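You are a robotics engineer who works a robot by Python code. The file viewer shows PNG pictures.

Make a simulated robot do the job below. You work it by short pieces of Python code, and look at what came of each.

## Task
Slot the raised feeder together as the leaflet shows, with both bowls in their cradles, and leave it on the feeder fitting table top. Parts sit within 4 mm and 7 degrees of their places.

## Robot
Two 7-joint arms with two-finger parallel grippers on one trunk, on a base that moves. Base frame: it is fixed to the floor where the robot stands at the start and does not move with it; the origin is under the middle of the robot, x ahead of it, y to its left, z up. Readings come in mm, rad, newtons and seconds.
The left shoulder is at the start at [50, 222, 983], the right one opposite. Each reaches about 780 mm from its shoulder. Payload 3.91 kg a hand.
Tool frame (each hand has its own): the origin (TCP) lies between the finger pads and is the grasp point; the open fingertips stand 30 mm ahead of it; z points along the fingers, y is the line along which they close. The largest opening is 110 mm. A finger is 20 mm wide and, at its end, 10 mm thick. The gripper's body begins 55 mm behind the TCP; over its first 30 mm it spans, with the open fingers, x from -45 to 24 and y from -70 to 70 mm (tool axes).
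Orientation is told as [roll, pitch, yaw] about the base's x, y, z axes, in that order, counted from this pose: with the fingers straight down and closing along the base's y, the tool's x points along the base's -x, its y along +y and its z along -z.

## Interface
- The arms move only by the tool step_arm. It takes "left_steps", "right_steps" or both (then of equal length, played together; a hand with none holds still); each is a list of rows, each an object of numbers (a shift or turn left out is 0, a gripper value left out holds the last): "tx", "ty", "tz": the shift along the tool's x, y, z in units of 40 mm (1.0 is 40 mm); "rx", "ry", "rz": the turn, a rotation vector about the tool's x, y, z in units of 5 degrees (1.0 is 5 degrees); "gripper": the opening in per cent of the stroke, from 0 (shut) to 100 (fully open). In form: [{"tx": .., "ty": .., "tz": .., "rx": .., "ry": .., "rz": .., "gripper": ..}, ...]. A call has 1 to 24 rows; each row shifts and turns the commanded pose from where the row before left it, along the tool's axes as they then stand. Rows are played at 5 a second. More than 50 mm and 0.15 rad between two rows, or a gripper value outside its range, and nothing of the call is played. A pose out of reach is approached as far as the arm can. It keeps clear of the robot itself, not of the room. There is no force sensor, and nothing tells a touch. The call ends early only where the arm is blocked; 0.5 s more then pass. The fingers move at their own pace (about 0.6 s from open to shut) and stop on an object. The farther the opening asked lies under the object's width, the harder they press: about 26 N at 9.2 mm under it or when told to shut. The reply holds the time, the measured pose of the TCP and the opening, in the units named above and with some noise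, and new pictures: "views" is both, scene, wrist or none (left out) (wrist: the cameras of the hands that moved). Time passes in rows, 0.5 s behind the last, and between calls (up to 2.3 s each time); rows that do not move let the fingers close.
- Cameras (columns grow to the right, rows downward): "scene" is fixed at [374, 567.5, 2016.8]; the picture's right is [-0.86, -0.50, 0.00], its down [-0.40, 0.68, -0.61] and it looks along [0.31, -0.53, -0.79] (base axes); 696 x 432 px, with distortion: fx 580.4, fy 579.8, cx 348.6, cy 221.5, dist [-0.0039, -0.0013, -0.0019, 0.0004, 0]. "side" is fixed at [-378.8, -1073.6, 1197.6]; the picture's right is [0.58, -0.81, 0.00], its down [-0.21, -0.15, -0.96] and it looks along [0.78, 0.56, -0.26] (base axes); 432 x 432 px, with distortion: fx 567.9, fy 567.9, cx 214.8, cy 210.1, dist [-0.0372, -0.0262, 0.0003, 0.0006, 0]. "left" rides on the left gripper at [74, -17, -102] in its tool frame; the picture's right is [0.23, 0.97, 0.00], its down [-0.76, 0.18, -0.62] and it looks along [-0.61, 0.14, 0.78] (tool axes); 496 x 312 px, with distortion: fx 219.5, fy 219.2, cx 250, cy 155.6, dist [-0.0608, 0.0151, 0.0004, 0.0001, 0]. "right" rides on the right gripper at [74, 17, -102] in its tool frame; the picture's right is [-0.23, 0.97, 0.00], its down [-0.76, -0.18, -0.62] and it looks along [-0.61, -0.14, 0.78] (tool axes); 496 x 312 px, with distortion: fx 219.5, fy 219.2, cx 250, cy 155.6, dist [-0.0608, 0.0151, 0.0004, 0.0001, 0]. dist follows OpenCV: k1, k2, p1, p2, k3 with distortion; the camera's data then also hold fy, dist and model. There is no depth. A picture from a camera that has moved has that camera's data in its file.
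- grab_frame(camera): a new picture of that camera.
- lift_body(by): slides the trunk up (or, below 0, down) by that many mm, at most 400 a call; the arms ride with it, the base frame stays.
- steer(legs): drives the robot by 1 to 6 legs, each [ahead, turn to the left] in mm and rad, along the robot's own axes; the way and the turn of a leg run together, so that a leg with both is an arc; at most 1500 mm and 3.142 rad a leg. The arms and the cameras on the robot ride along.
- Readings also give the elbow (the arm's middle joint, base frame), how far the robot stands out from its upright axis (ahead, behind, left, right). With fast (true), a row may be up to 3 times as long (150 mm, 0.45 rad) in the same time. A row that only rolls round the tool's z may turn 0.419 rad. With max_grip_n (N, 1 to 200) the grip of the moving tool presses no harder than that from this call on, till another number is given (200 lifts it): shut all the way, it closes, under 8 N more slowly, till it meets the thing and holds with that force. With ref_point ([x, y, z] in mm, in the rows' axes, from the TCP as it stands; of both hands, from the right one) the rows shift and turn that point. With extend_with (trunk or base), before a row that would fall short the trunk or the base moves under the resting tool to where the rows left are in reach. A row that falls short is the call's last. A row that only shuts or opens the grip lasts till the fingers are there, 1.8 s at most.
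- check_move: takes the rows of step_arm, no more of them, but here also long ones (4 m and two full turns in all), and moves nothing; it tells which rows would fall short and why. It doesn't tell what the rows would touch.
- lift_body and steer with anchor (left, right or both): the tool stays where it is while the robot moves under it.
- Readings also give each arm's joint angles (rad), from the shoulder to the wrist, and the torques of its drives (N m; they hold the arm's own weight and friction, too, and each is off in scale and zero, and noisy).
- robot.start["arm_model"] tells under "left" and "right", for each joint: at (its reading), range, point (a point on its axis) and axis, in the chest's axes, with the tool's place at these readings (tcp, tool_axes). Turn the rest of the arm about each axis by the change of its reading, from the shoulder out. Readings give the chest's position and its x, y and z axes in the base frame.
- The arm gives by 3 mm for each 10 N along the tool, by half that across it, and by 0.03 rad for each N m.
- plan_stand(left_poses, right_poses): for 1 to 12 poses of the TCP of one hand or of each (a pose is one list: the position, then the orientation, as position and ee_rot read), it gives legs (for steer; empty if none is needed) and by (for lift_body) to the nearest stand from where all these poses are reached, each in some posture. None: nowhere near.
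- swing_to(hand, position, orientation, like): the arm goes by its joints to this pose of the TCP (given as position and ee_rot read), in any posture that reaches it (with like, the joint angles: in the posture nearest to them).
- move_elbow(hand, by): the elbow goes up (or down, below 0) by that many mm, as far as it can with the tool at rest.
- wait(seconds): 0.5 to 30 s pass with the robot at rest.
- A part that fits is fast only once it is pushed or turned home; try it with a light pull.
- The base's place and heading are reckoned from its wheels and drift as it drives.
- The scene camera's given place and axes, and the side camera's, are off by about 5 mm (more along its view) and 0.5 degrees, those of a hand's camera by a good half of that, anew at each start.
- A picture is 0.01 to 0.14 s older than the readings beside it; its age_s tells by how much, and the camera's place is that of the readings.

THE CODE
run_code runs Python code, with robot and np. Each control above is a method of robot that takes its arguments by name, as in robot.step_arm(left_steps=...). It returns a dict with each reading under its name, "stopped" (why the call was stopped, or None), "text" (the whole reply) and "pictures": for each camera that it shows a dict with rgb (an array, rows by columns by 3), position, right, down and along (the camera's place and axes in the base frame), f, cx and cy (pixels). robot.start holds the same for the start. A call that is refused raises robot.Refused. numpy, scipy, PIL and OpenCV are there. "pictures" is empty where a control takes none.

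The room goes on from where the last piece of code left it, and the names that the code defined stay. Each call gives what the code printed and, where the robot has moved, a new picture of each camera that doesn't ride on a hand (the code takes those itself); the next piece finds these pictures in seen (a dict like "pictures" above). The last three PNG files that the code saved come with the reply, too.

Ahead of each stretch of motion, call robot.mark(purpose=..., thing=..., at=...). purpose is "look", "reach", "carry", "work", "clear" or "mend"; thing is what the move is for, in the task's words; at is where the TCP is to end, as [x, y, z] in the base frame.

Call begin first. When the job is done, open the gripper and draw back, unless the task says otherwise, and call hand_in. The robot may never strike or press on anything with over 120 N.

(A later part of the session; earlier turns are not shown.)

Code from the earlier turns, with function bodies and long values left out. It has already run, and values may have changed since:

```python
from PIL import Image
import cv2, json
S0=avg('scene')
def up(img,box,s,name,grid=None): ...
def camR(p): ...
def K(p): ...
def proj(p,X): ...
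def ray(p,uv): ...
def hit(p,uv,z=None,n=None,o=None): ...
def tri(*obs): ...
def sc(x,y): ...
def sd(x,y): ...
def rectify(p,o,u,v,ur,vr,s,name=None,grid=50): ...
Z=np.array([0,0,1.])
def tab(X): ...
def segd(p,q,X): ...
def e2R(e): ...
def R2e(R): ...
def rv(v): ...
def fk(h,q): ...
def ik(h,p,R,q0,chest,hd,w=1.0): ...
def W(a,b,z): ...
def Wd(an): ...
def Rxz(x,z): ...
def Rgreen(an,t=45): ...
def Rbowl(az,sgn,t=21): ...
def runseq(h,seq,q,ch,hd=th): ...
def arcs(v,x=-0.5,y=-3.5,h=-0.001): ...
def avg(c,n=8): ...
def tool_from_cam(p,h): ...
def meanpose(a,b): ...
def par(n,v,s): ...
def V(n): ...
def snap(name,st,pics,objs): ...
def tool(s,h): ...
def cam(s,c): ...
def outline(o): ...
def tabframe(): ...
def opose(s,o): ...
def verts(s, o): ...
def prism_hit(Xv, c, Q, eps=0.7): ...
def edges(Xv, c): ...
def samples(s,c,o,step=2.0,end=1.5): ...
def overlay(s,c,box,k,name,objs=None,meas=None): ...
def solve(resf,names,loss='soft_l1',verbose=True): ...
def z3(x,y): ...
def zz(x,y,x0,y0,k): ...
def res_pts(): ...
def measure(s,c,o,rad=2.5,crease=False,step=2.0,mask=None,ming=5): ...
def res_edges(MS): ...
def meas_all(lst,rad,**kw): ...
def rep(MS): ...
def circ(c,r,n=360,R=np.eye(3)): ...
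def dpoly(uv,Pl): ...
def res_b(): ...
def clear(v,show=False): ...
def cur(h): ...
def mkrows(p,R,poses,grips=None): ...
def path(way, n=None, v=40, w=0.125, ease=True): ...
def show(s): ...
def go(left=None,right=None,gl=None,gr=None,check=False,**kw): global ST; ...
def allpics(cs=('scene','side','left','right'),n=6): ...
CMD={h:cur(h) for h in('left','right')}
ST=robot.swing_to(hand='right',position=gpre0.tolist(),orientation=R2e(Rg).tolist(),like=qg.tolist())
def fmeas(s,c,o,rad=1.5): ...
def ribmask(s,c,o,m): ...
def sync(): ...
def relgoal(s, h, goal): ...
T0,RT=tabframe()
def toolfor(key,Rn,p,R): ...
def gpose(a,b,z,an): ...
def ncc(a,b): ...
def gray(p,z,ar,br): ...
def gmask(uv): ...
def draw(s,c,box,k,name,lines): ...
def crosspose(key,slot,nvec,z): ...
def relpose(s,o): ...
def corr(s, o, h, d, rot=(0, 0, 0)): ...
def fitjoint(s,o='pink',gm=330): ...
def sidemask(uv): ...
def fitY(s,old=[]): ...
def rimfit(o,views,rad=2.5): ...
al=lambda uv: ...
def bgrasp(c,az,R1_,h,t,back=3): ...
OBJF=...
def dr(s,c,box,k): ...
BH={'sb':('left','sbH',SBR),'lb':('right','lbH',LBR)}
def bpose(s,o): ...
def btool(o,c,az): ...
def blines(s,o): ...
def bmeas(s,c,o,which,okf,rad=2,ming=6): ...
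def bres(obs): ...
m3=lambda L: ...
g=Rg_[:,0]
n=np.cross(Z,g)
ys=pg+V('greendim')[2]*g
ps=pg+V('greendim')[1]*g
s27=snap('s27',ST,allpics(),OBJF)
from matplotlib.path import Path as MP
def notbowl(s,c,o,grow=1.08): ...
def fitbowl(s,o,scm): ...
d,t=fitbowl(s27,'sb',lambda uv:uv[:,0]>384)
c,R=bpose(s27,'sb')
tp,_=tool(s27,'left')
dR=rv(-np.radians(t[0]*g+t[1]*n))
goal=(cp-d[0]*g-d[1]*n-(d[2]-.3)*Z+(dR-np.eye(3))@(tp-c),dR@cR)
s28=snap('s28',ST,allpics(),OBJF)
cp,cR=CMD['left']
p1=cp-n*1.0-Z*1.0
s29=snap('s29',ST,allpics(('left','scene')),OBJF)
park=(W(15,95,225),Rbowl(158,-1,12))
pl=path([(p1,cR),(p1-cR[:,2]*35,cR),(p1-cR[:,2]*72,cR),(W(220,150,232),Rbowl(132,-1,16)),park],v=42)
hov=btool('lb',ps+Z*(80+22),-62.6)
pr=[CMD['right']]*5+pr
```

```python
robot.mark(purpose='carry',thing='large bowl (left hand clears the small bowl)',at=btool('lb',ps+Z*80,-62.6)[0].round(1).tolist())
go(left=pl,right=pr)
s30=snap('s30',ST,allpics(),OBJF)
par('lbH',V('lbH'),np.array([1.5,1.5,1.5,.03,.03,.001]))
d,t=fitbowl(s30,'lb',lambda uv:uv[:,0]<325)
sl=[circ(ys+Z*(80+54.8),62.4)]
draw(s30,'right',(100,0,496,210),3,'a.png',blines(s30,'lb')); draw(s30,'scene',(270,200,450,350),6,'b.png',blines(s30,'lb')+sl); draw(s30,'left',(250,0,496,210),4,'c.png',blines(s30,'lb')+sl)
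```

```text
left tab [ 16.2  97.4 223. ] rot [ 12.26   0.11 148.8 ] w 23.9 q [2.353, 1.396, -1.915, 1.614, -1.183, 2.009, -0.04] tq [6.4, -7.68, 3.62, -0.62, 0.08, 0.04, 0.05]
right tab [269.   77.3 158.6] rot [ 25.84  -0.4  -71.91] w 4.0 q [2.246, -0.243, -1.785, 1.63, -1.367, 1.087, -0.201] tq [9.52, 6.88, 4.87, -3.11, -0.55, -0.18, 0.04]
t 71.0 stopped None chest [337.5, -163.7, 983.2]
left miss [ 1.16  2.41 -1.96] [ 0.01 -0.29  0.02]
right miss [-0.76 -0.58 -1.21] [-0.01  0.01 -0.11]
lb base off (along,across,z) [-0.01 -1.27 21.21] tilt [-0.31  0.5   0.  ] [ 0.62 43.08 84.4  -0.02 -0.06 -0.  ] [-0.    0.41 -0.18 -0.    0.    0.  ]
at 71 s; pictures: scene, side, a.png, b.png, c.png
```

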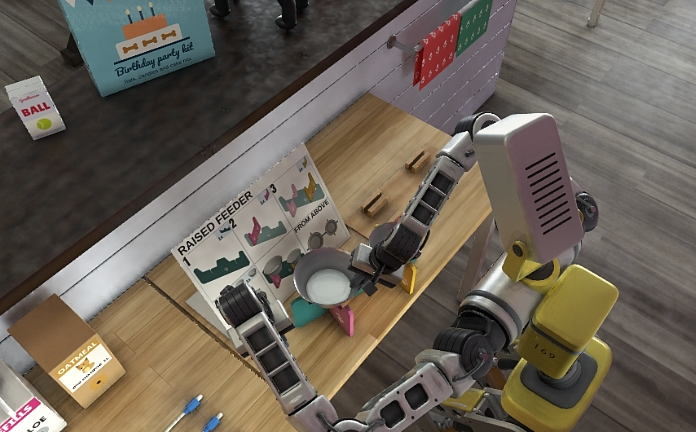

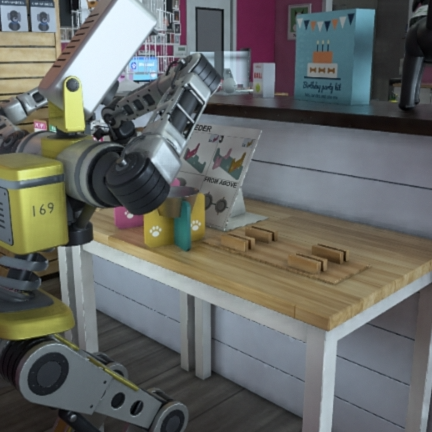

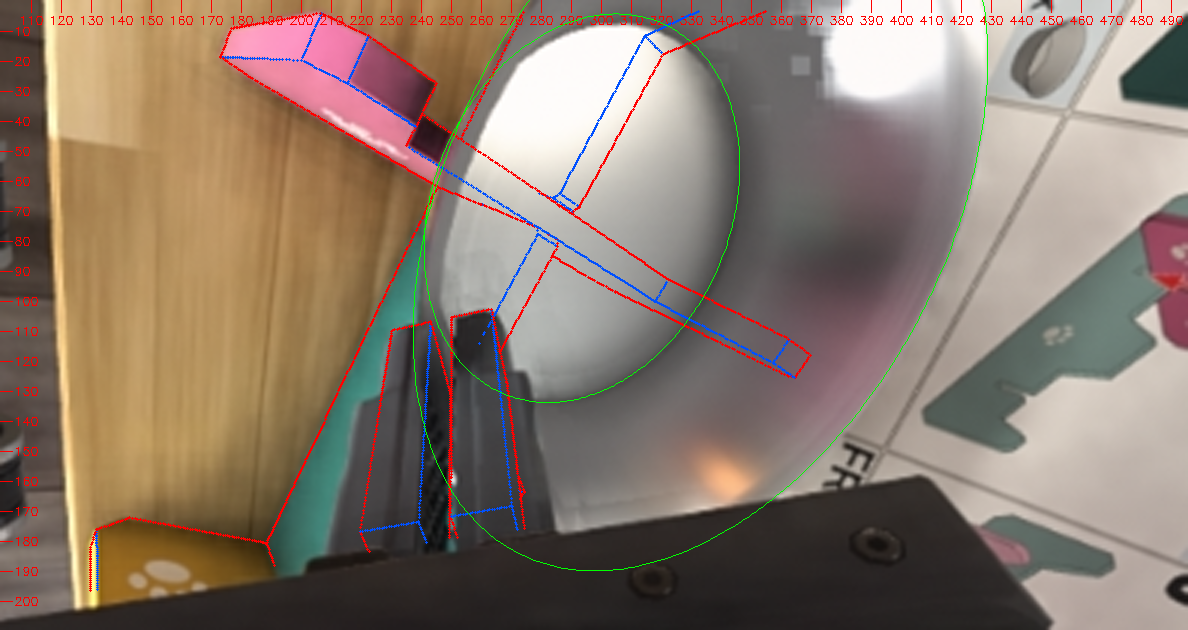

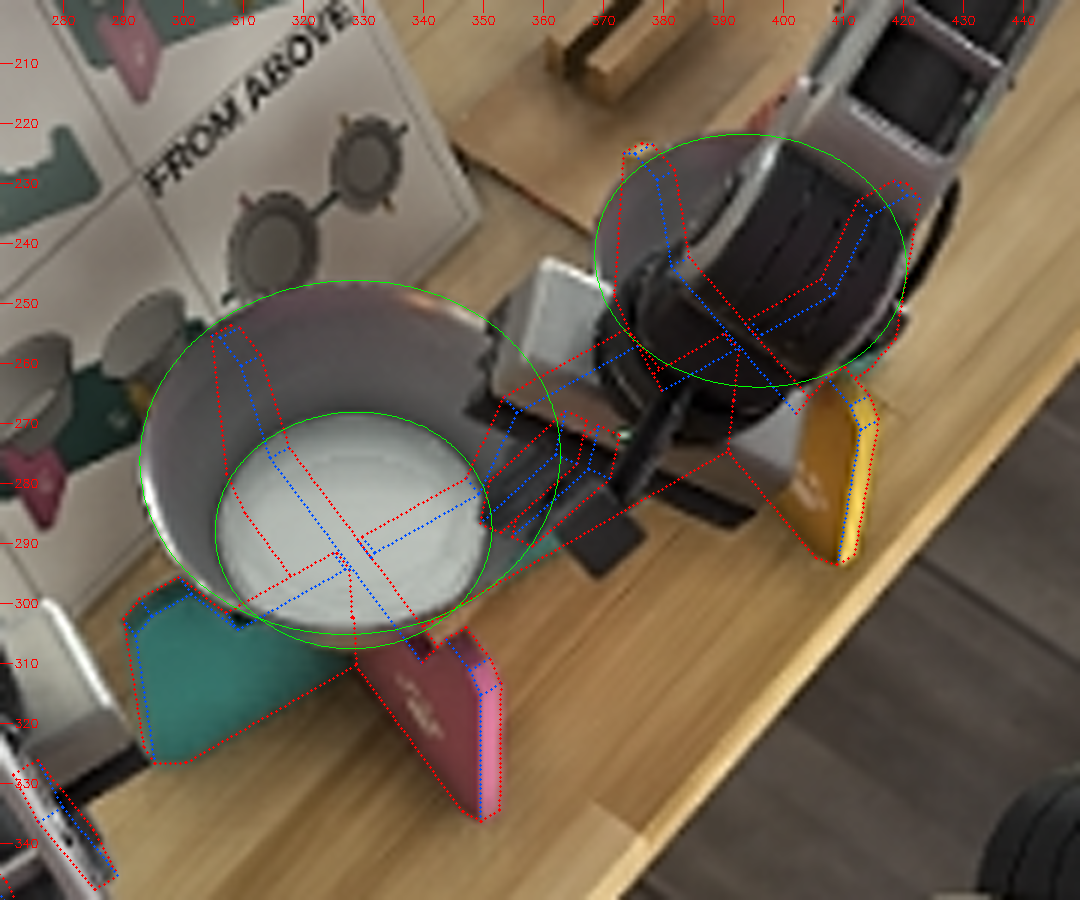

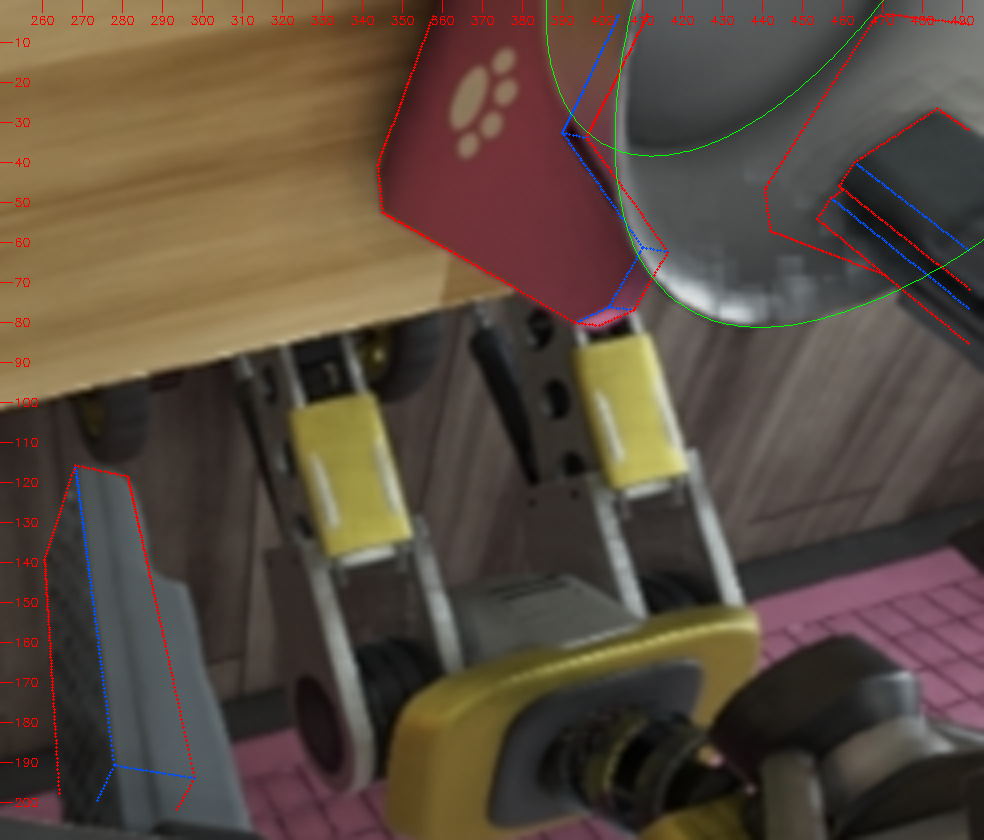

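```python
cp,cR=CMD['right']; c,R=bpose(s30,'lb'); tp,_=tool(s30,'right'); dR=rv(-np.radians(t[0]*g+t[1]*n))
goal=(cp-d[0]*g-d[1]*n-(d[2]-.2)*Z+(dR-np.eye(3))@(tp-c),dR@cR)
go(right=path([CMD['right'],goal],n=4))
s31=snap('s31',ST,allpics(),OBJF); d,t=fitbowl(s31,'lb',lambda uv:uv[:,0]<325)
draw(s31,'right',(100,0,496,210),3,'a.png',blines(s31,'lb')); draw(s31,'left',(320,0,496,130),6,'c.png',blines(s31,'lb')+sl)
```

```text
left tab [ 16.2  97.3 223.1] rot [ 12.2    0.06 148.74] w 23.9 q [2.353, 1.396, -1.915, 1.614, -1.183, 2.009, -0.04] tq [6.51, -8.39, 3.45, -0.1, 0.12, -0.01, 0.06]
right tab [270.6  79.  139.7] rot [ 25.73  -0.92 -71.85] w 4.0 q [2.225, -0.26, -1.82, 1.641, -1.4, 1.061, -0.173] tq [9.42, 6.02, 4.73, -3.67, -0.63, -0.18, 0.06]
t 72.1 stopped None chest [337.5, -163.7, 983.2]
right miss [1.08 0.04 0.73] [-0.01  0.07 -0.05]
lb base off (along,across,z) [1.08 0.48 3.8 ] tilt [-0.18 -0.25  0.  ] [ 0.49 42.85 83.5  -0.02 -0.07  0.  ] [ 0.45  0.74  0.77 -0.    0.    0.  ]
at 72 s; pictures: scene, side, a.png, c.png
```

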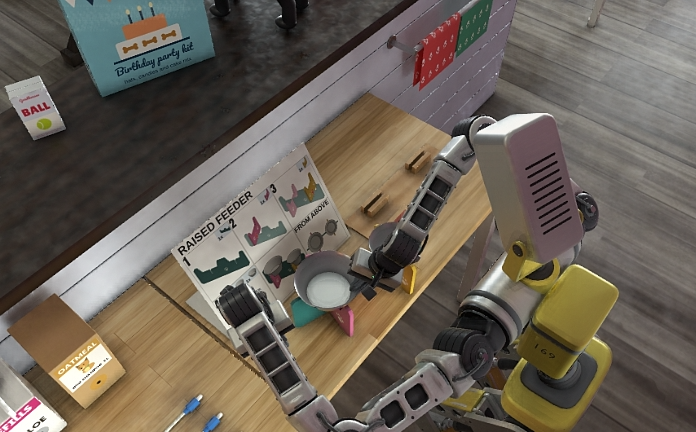

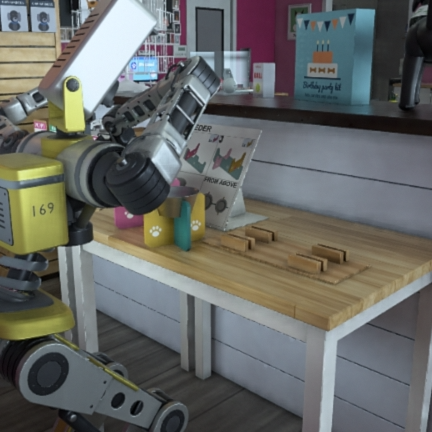

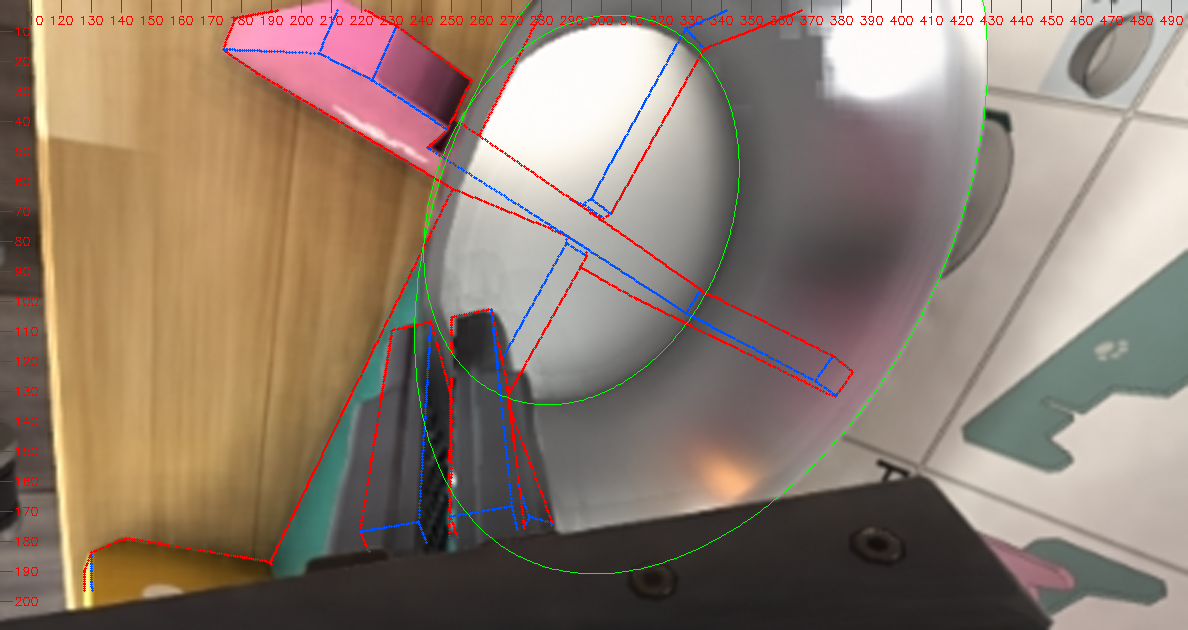

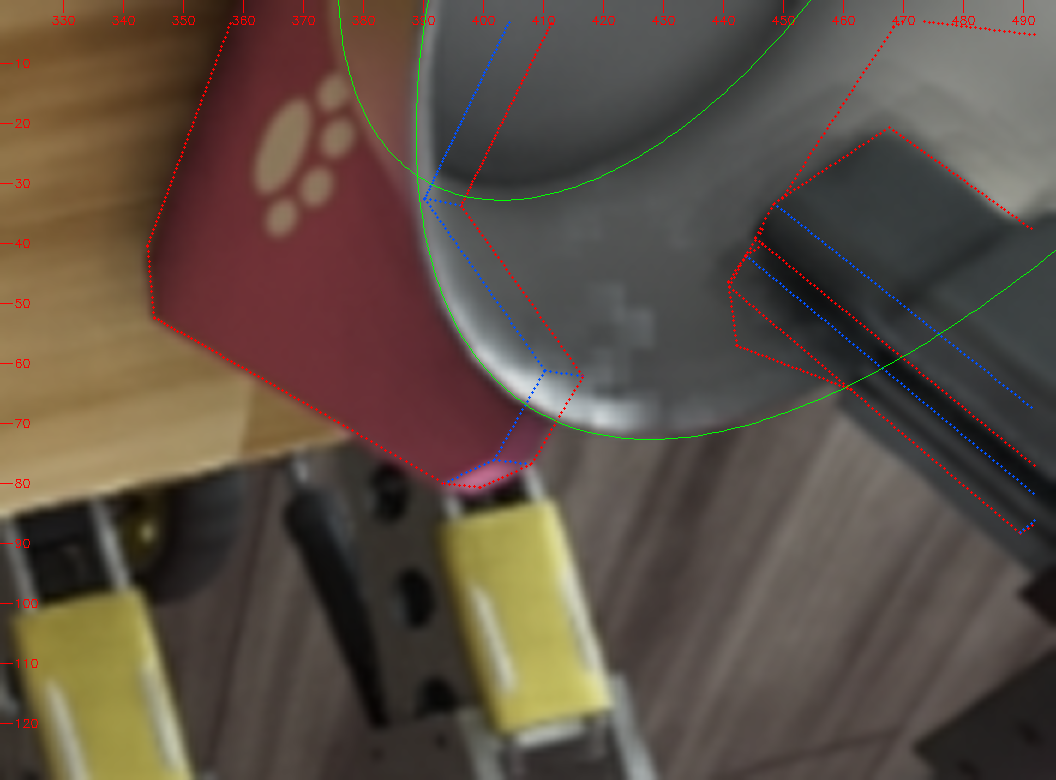

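```python
cp,cR=CMD['right']; p1=cp-g*.9-n*.4-Z*3.4
go(right=[(p1,cR)]*4,gr=[0,0,10,22])
s32=snap('s32',ST,allpics(),OBJF); par('lbH',V('lbH'),np.array([3,3,3,.05,.05,.001])); d,t=fitbowl(s32,'lb',lambda uv:uv[:,0]<325)
draw(s32,'right',(100,0,496,210),3,'a.png',blines(s32,'lb'))
ret=[(p1,cR),(p1-cR[:,2]*35,cR),(p1-cR[:,2]*75,cR),(W(430,40,235),Rbowl(-70,-1,18)),(W(640,30,250),Rbowl(-80,-1,8))]
pr=path(ret,v=42); print(len(pr)); go(right=pr,check=True)
```

```text
left tab [ 16.2  97.2 223.1] rot [ 12.2    0.06 148.74] w 23.9 q [2.353, 1.396, -1.915, 1.614, -1.183, 2.009, -0.04] tq [6.47, -7.66, 3.43, -0.44, 0.11, -0.03, 0.12]
right tab [269.1  79.5 137.3] rot [ 25.32  -1.32 -71.79] w 23.9 q [2.218, -0.274, -1.824, 1.628, -1.4, 1.065, -0.176] tq [9.85, 6.19, 4.53, -3.24, -0.33, -0.05, 0.0]
t 73.4 stopped None chest [337.5, -163.8, 983.2]
right miss [0.55 0.72 1.73] [-0.18 -0.47 -0.  ]
lb base off (along,across,z) [-0.24  1.02 -0.49] tilt [0.03 0.68 0.  ] [-0.3  43.6  83.55 -0.03 -0.05  0.  ] [ 0.16  1.33 -0.54 -0.    0.    0.  ]
13
every row is in reach
at 73 s; pictures: scene, side, a.png
```

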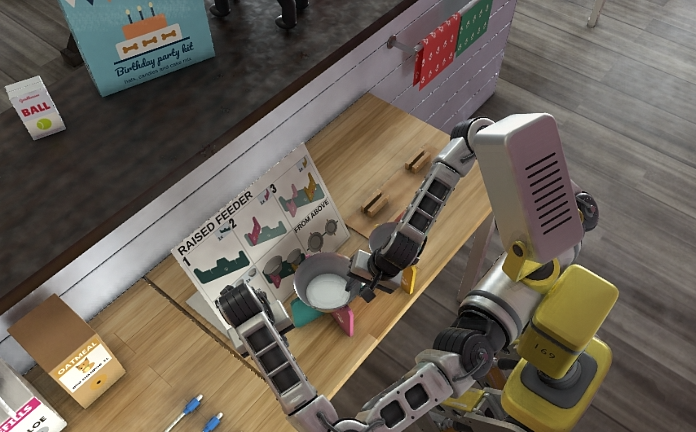

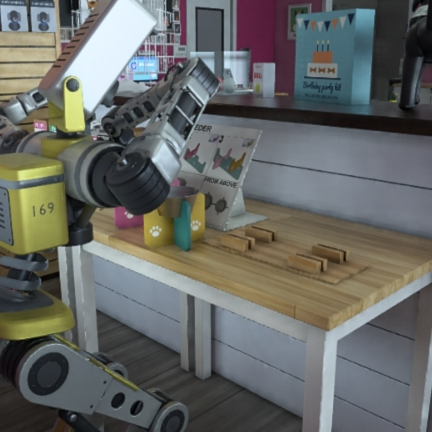

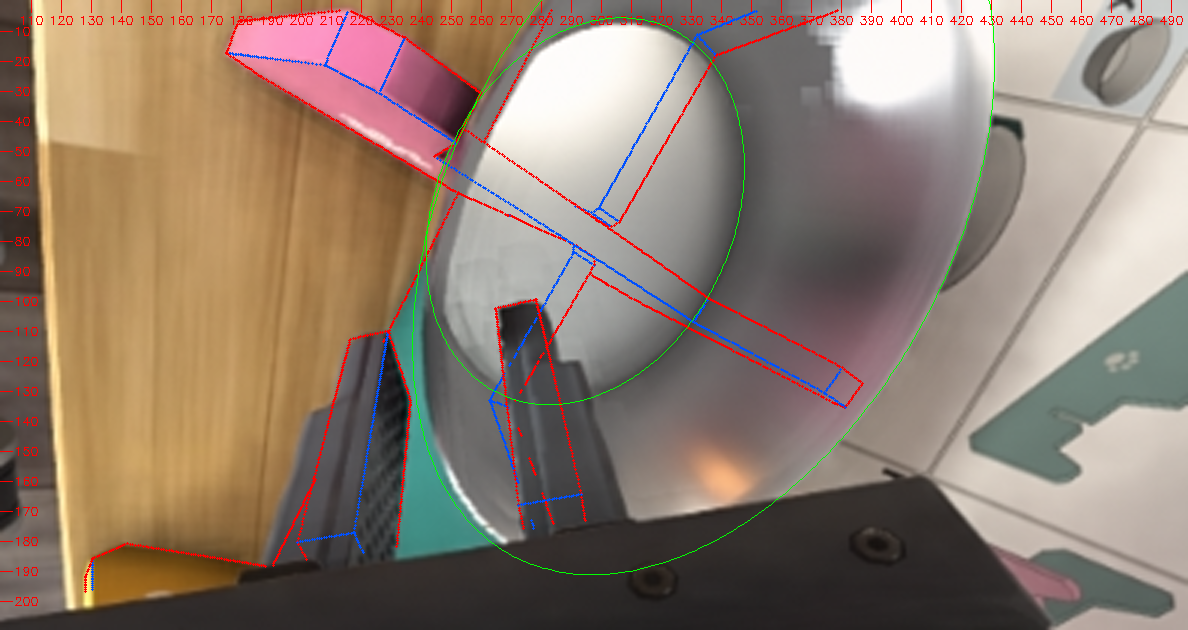

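```python
robot.mark(purpose='clear',thing='large bowl',at=ret[-1][0].round(1).tolist())
go(right=pr)
s33=snap('s33',ST,allpics(n=10),OBJF)
par('sbF',np.r_[tab(ys+Z*80),0,0],np.array([5,5,5,.1,.1])); par('lbF',np.r_[tab(ps+Z*80),0,0],np.array([5,5,5,.1,.1]))
_bp=bpose
def bpose(s,o):
    if s is s33: d=V(o+'F'); return W(*d[:3]),RT@rv([d[3],d[4],0])
    return _bp(s,o)
for rad in(2.5,1.5):
    ob=[bmeas(s33,'scene',o,0,al,rad) for o in BH]+[bmeas(s33,'left','lb',0,al,rad)]
    MS=[]
    for c in('scene','left','side'):
        n1,n2=notbowl(s33,c,'sb'),(notbowl(s33,c,'lb')) 
        if c=='left': n1=al
        ex={'side':lambda u:u[:,1]>214,'scene':al,'left':al}[c]
        MS+=meas_all([(s33,c,q,dict(mask=lambda u:n1(u)&n2(u)&ex(u))) for q in OBJF],rad)
    solve(lambda:np.r_[res_edges(MS),bres(ob)],['green1','pink1','yellow1','sbF','lbF','s33left'],verbose=rad==1.5)
relpose(s33,'pink'); relpose(s33,'yellow')
pg,Rg_=opose(s33,'green')
for o,i in(('lb',1),('sb',2)):
    c,R=bpose(s33,o); print(o,'off',Rg_.T@(c-pg)-[V('greendim')[i],0,V('F')],'tilt',np.degrees(np.arccos(R[2,2])))
for o in OBJF: X=np.array([tab(x) for x in verts(s33,o)]); print(o,X.min(0),X.max(0))
up(s33['pics']['scene']['rgb'],(270,200,450,350),6,'a.png'); up(s33['pics']['side']['rgb'],(90,140,250,270),7,'b.png')
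draw(s33,'scene',(270,200,450,350),6,'c.png',blines(s33,'lb')+blines(s33,'sb'))
```

```text
left tab [ 16.2  97.2 223. ] rot [ 12.2    0.06 148.74] w 23.9 q [2.353, 1.396, -1.915, 1.613, -1.183, 2.009, -0.04] tq [6.52, -7.85, 3.39, -0.17, 0.07, 0.0, 0.12]
right tab [640.1  29.2 247.9] rot [  7.85  -0.06 -89.32] w 23.9 q [2.405, 0.991, -1.693, 2.229, -0.977, 1.679, -0.506] tq [6.53, -3.02, 3.65, -3.26, -0.17, -0.05, -0.03]
t 76.5 stopped None chest [337.4, -163.7, 983.1]
right miss [ 0.05 -0.76 -2.06] [-0.14 -0.08 -0.1 ]
green1 [317.67 119.04   0.73   0.     0.     0.  ] +- [0.58 0.34 0.63 0.   0.   0.  ]
pink1 [236.36 145.17   0.63   0.    -0.01  -0.02] +- [0.66 0.45 0.49 0.01 0.   0.01]
yellow1 [415.12  89.07   0.1    0.01  -0.01   0.  ] +- [0.47 0.45 0.44 0.01 0.01 0.01]
sbF [415.03  88.55  82.38  -0.01   0.03] +- [2.43 1.63 3.46 0.01 0.01]
lbF [233.26 145.39  80.2   -0.02   0.02] +- [0.54 0.41 0.62 0.01 0.01]
s33left [ 0.34 -0.5   0.32  0.   -0.   -0.  ] +- [0.53 0.53 0.63 0.   0.   0.  ]
pink slot mouth (along,across,z) [ 2.38  0.45 -0.31] slot end [ 2.29  0.21 39.45] rot deg [ 0.35 -0.13 -1.04]
yellow slot mouth (along,across,z) [-0.39  0.74 -0.39] slot end [-0.25  0.51 39.37] rot deg [0.33 0.19 0.13]
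lb off [-0.83 -0.1  -0.55] tilt 1.7227420201857286
sb off [-0.51  0.4   2.09] tilt 1.7799339648835617
green [138.19  58.2    0.3 ] [497.37 179.52 125.59]
pink [200.76  50.32  -0.07] [271.65 238.99 125.79]
yellow [386.42   8.61  -0.48] [444.22 168.31 125.13]
at 76 s; pictures: scene, side, a.png, b.png, c.png
```

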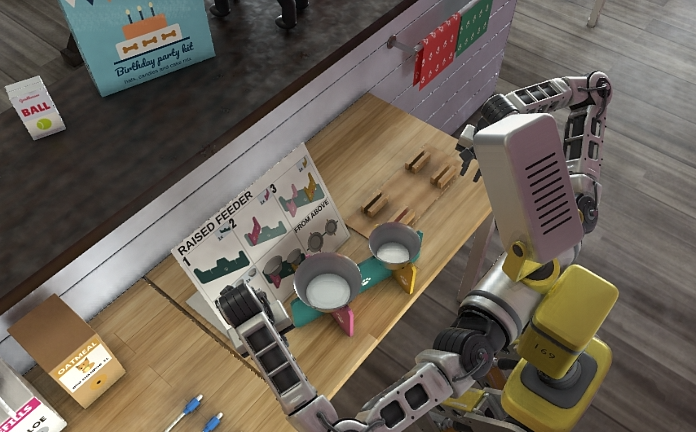

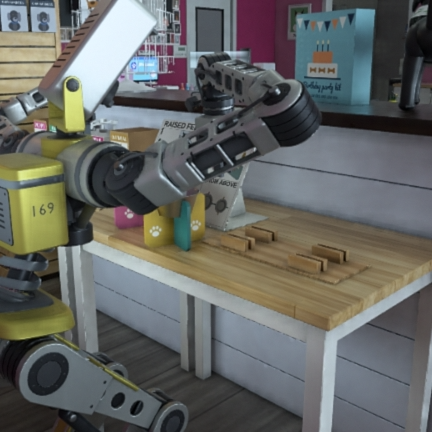

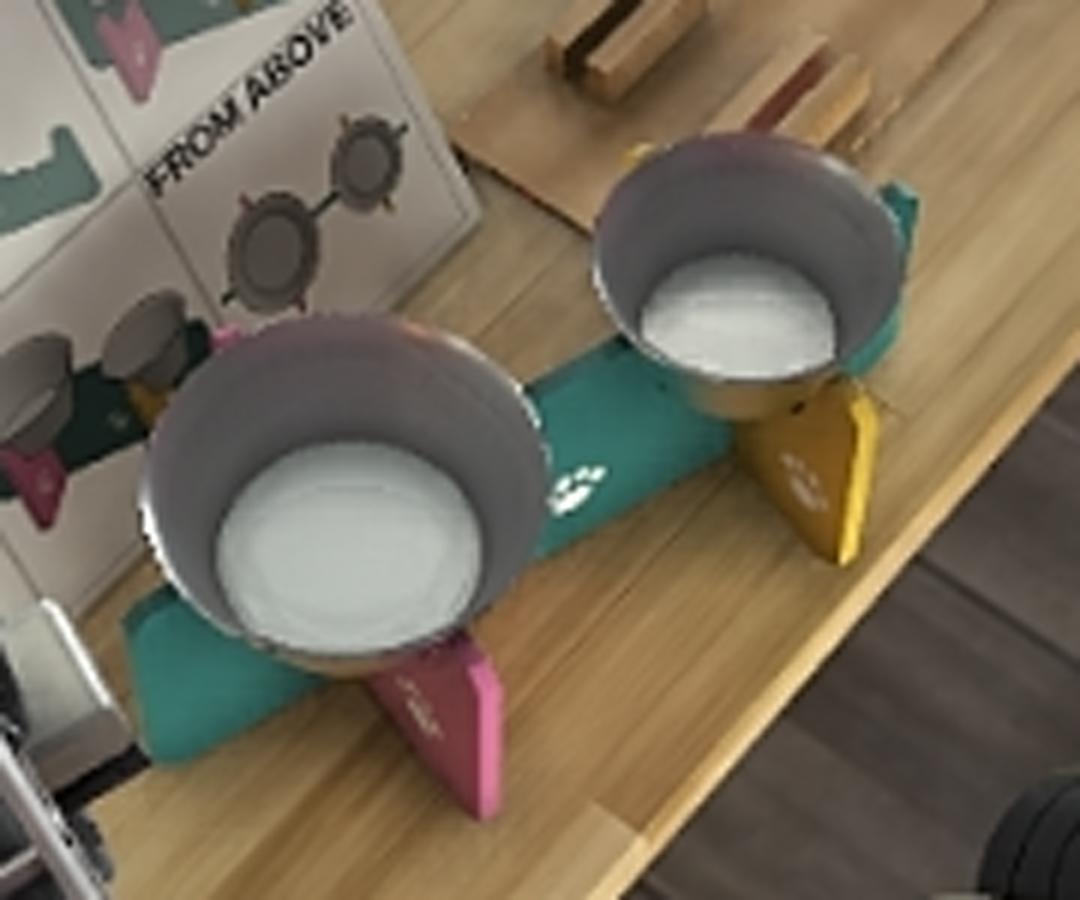

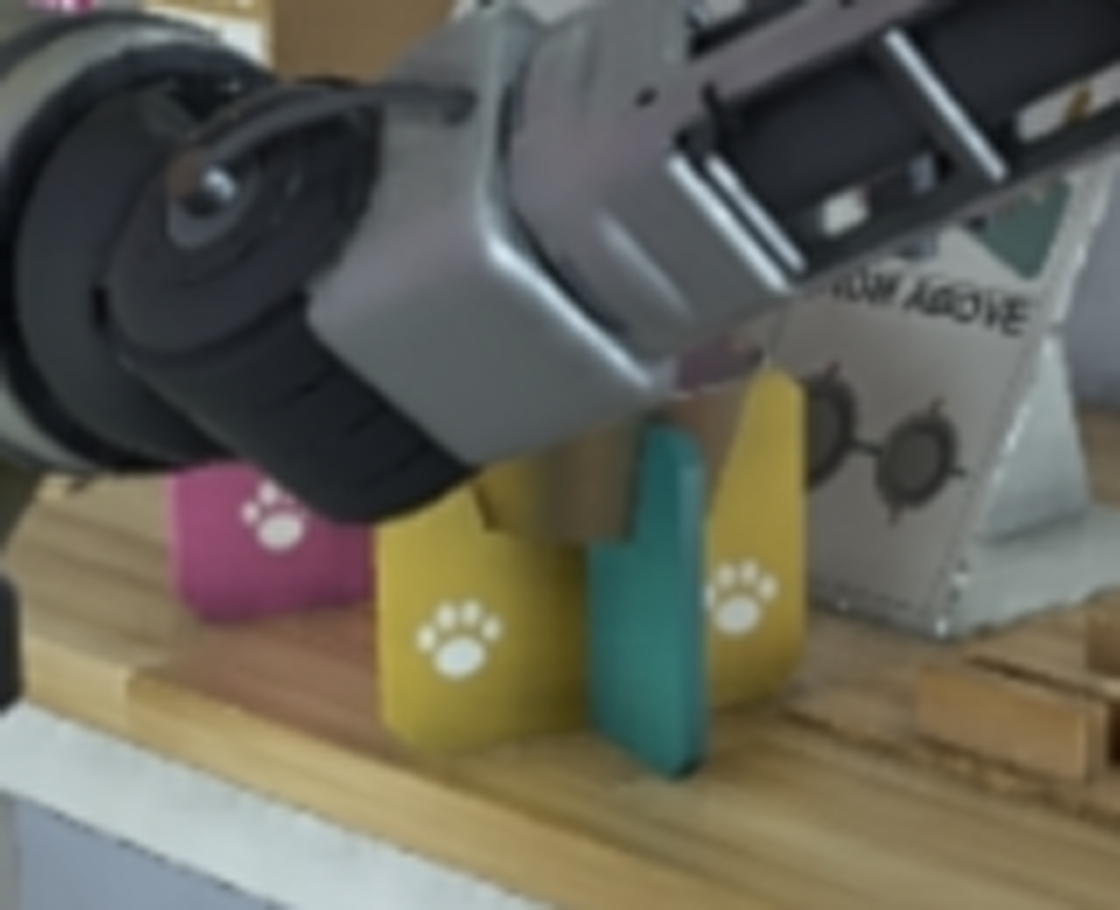

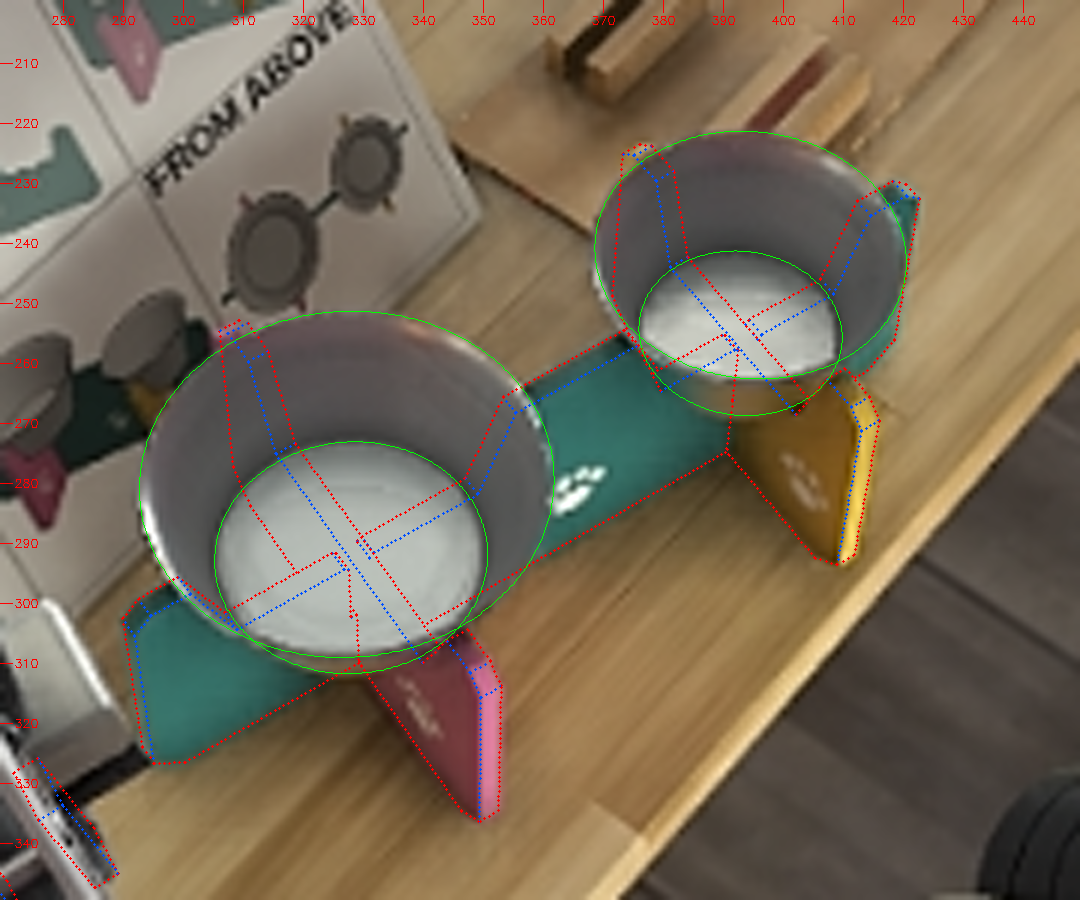

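```python
a=S0['rgb'].astype(float); b=avg('scene')['rgb'].astype(float)
df=np.clip(np.abs(a-b*a.mean()/b.mean()).max(2)*3,0,255).astype(np.uint8)
Image.fromarray(np.vstack([np.hstack([a,b]).astype(np.uint8),np.hstack([np.dstack([df]*3),((a+b)/2).astype(np.uint8)])])).save('a.png')
```

```text
at 76 s; pictures: a.png
```

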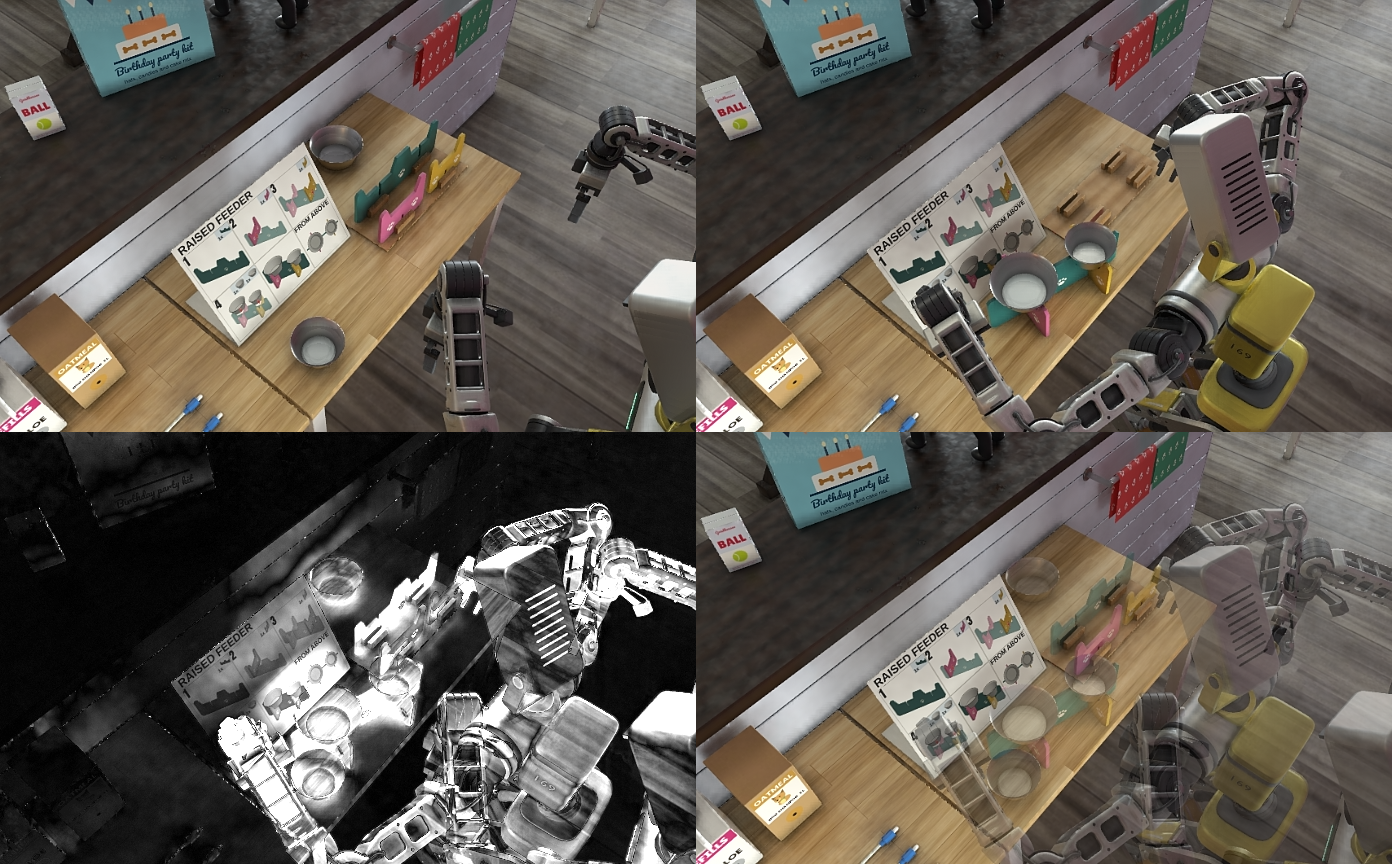

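Request:
hand_in()

```text
Handed in.
```

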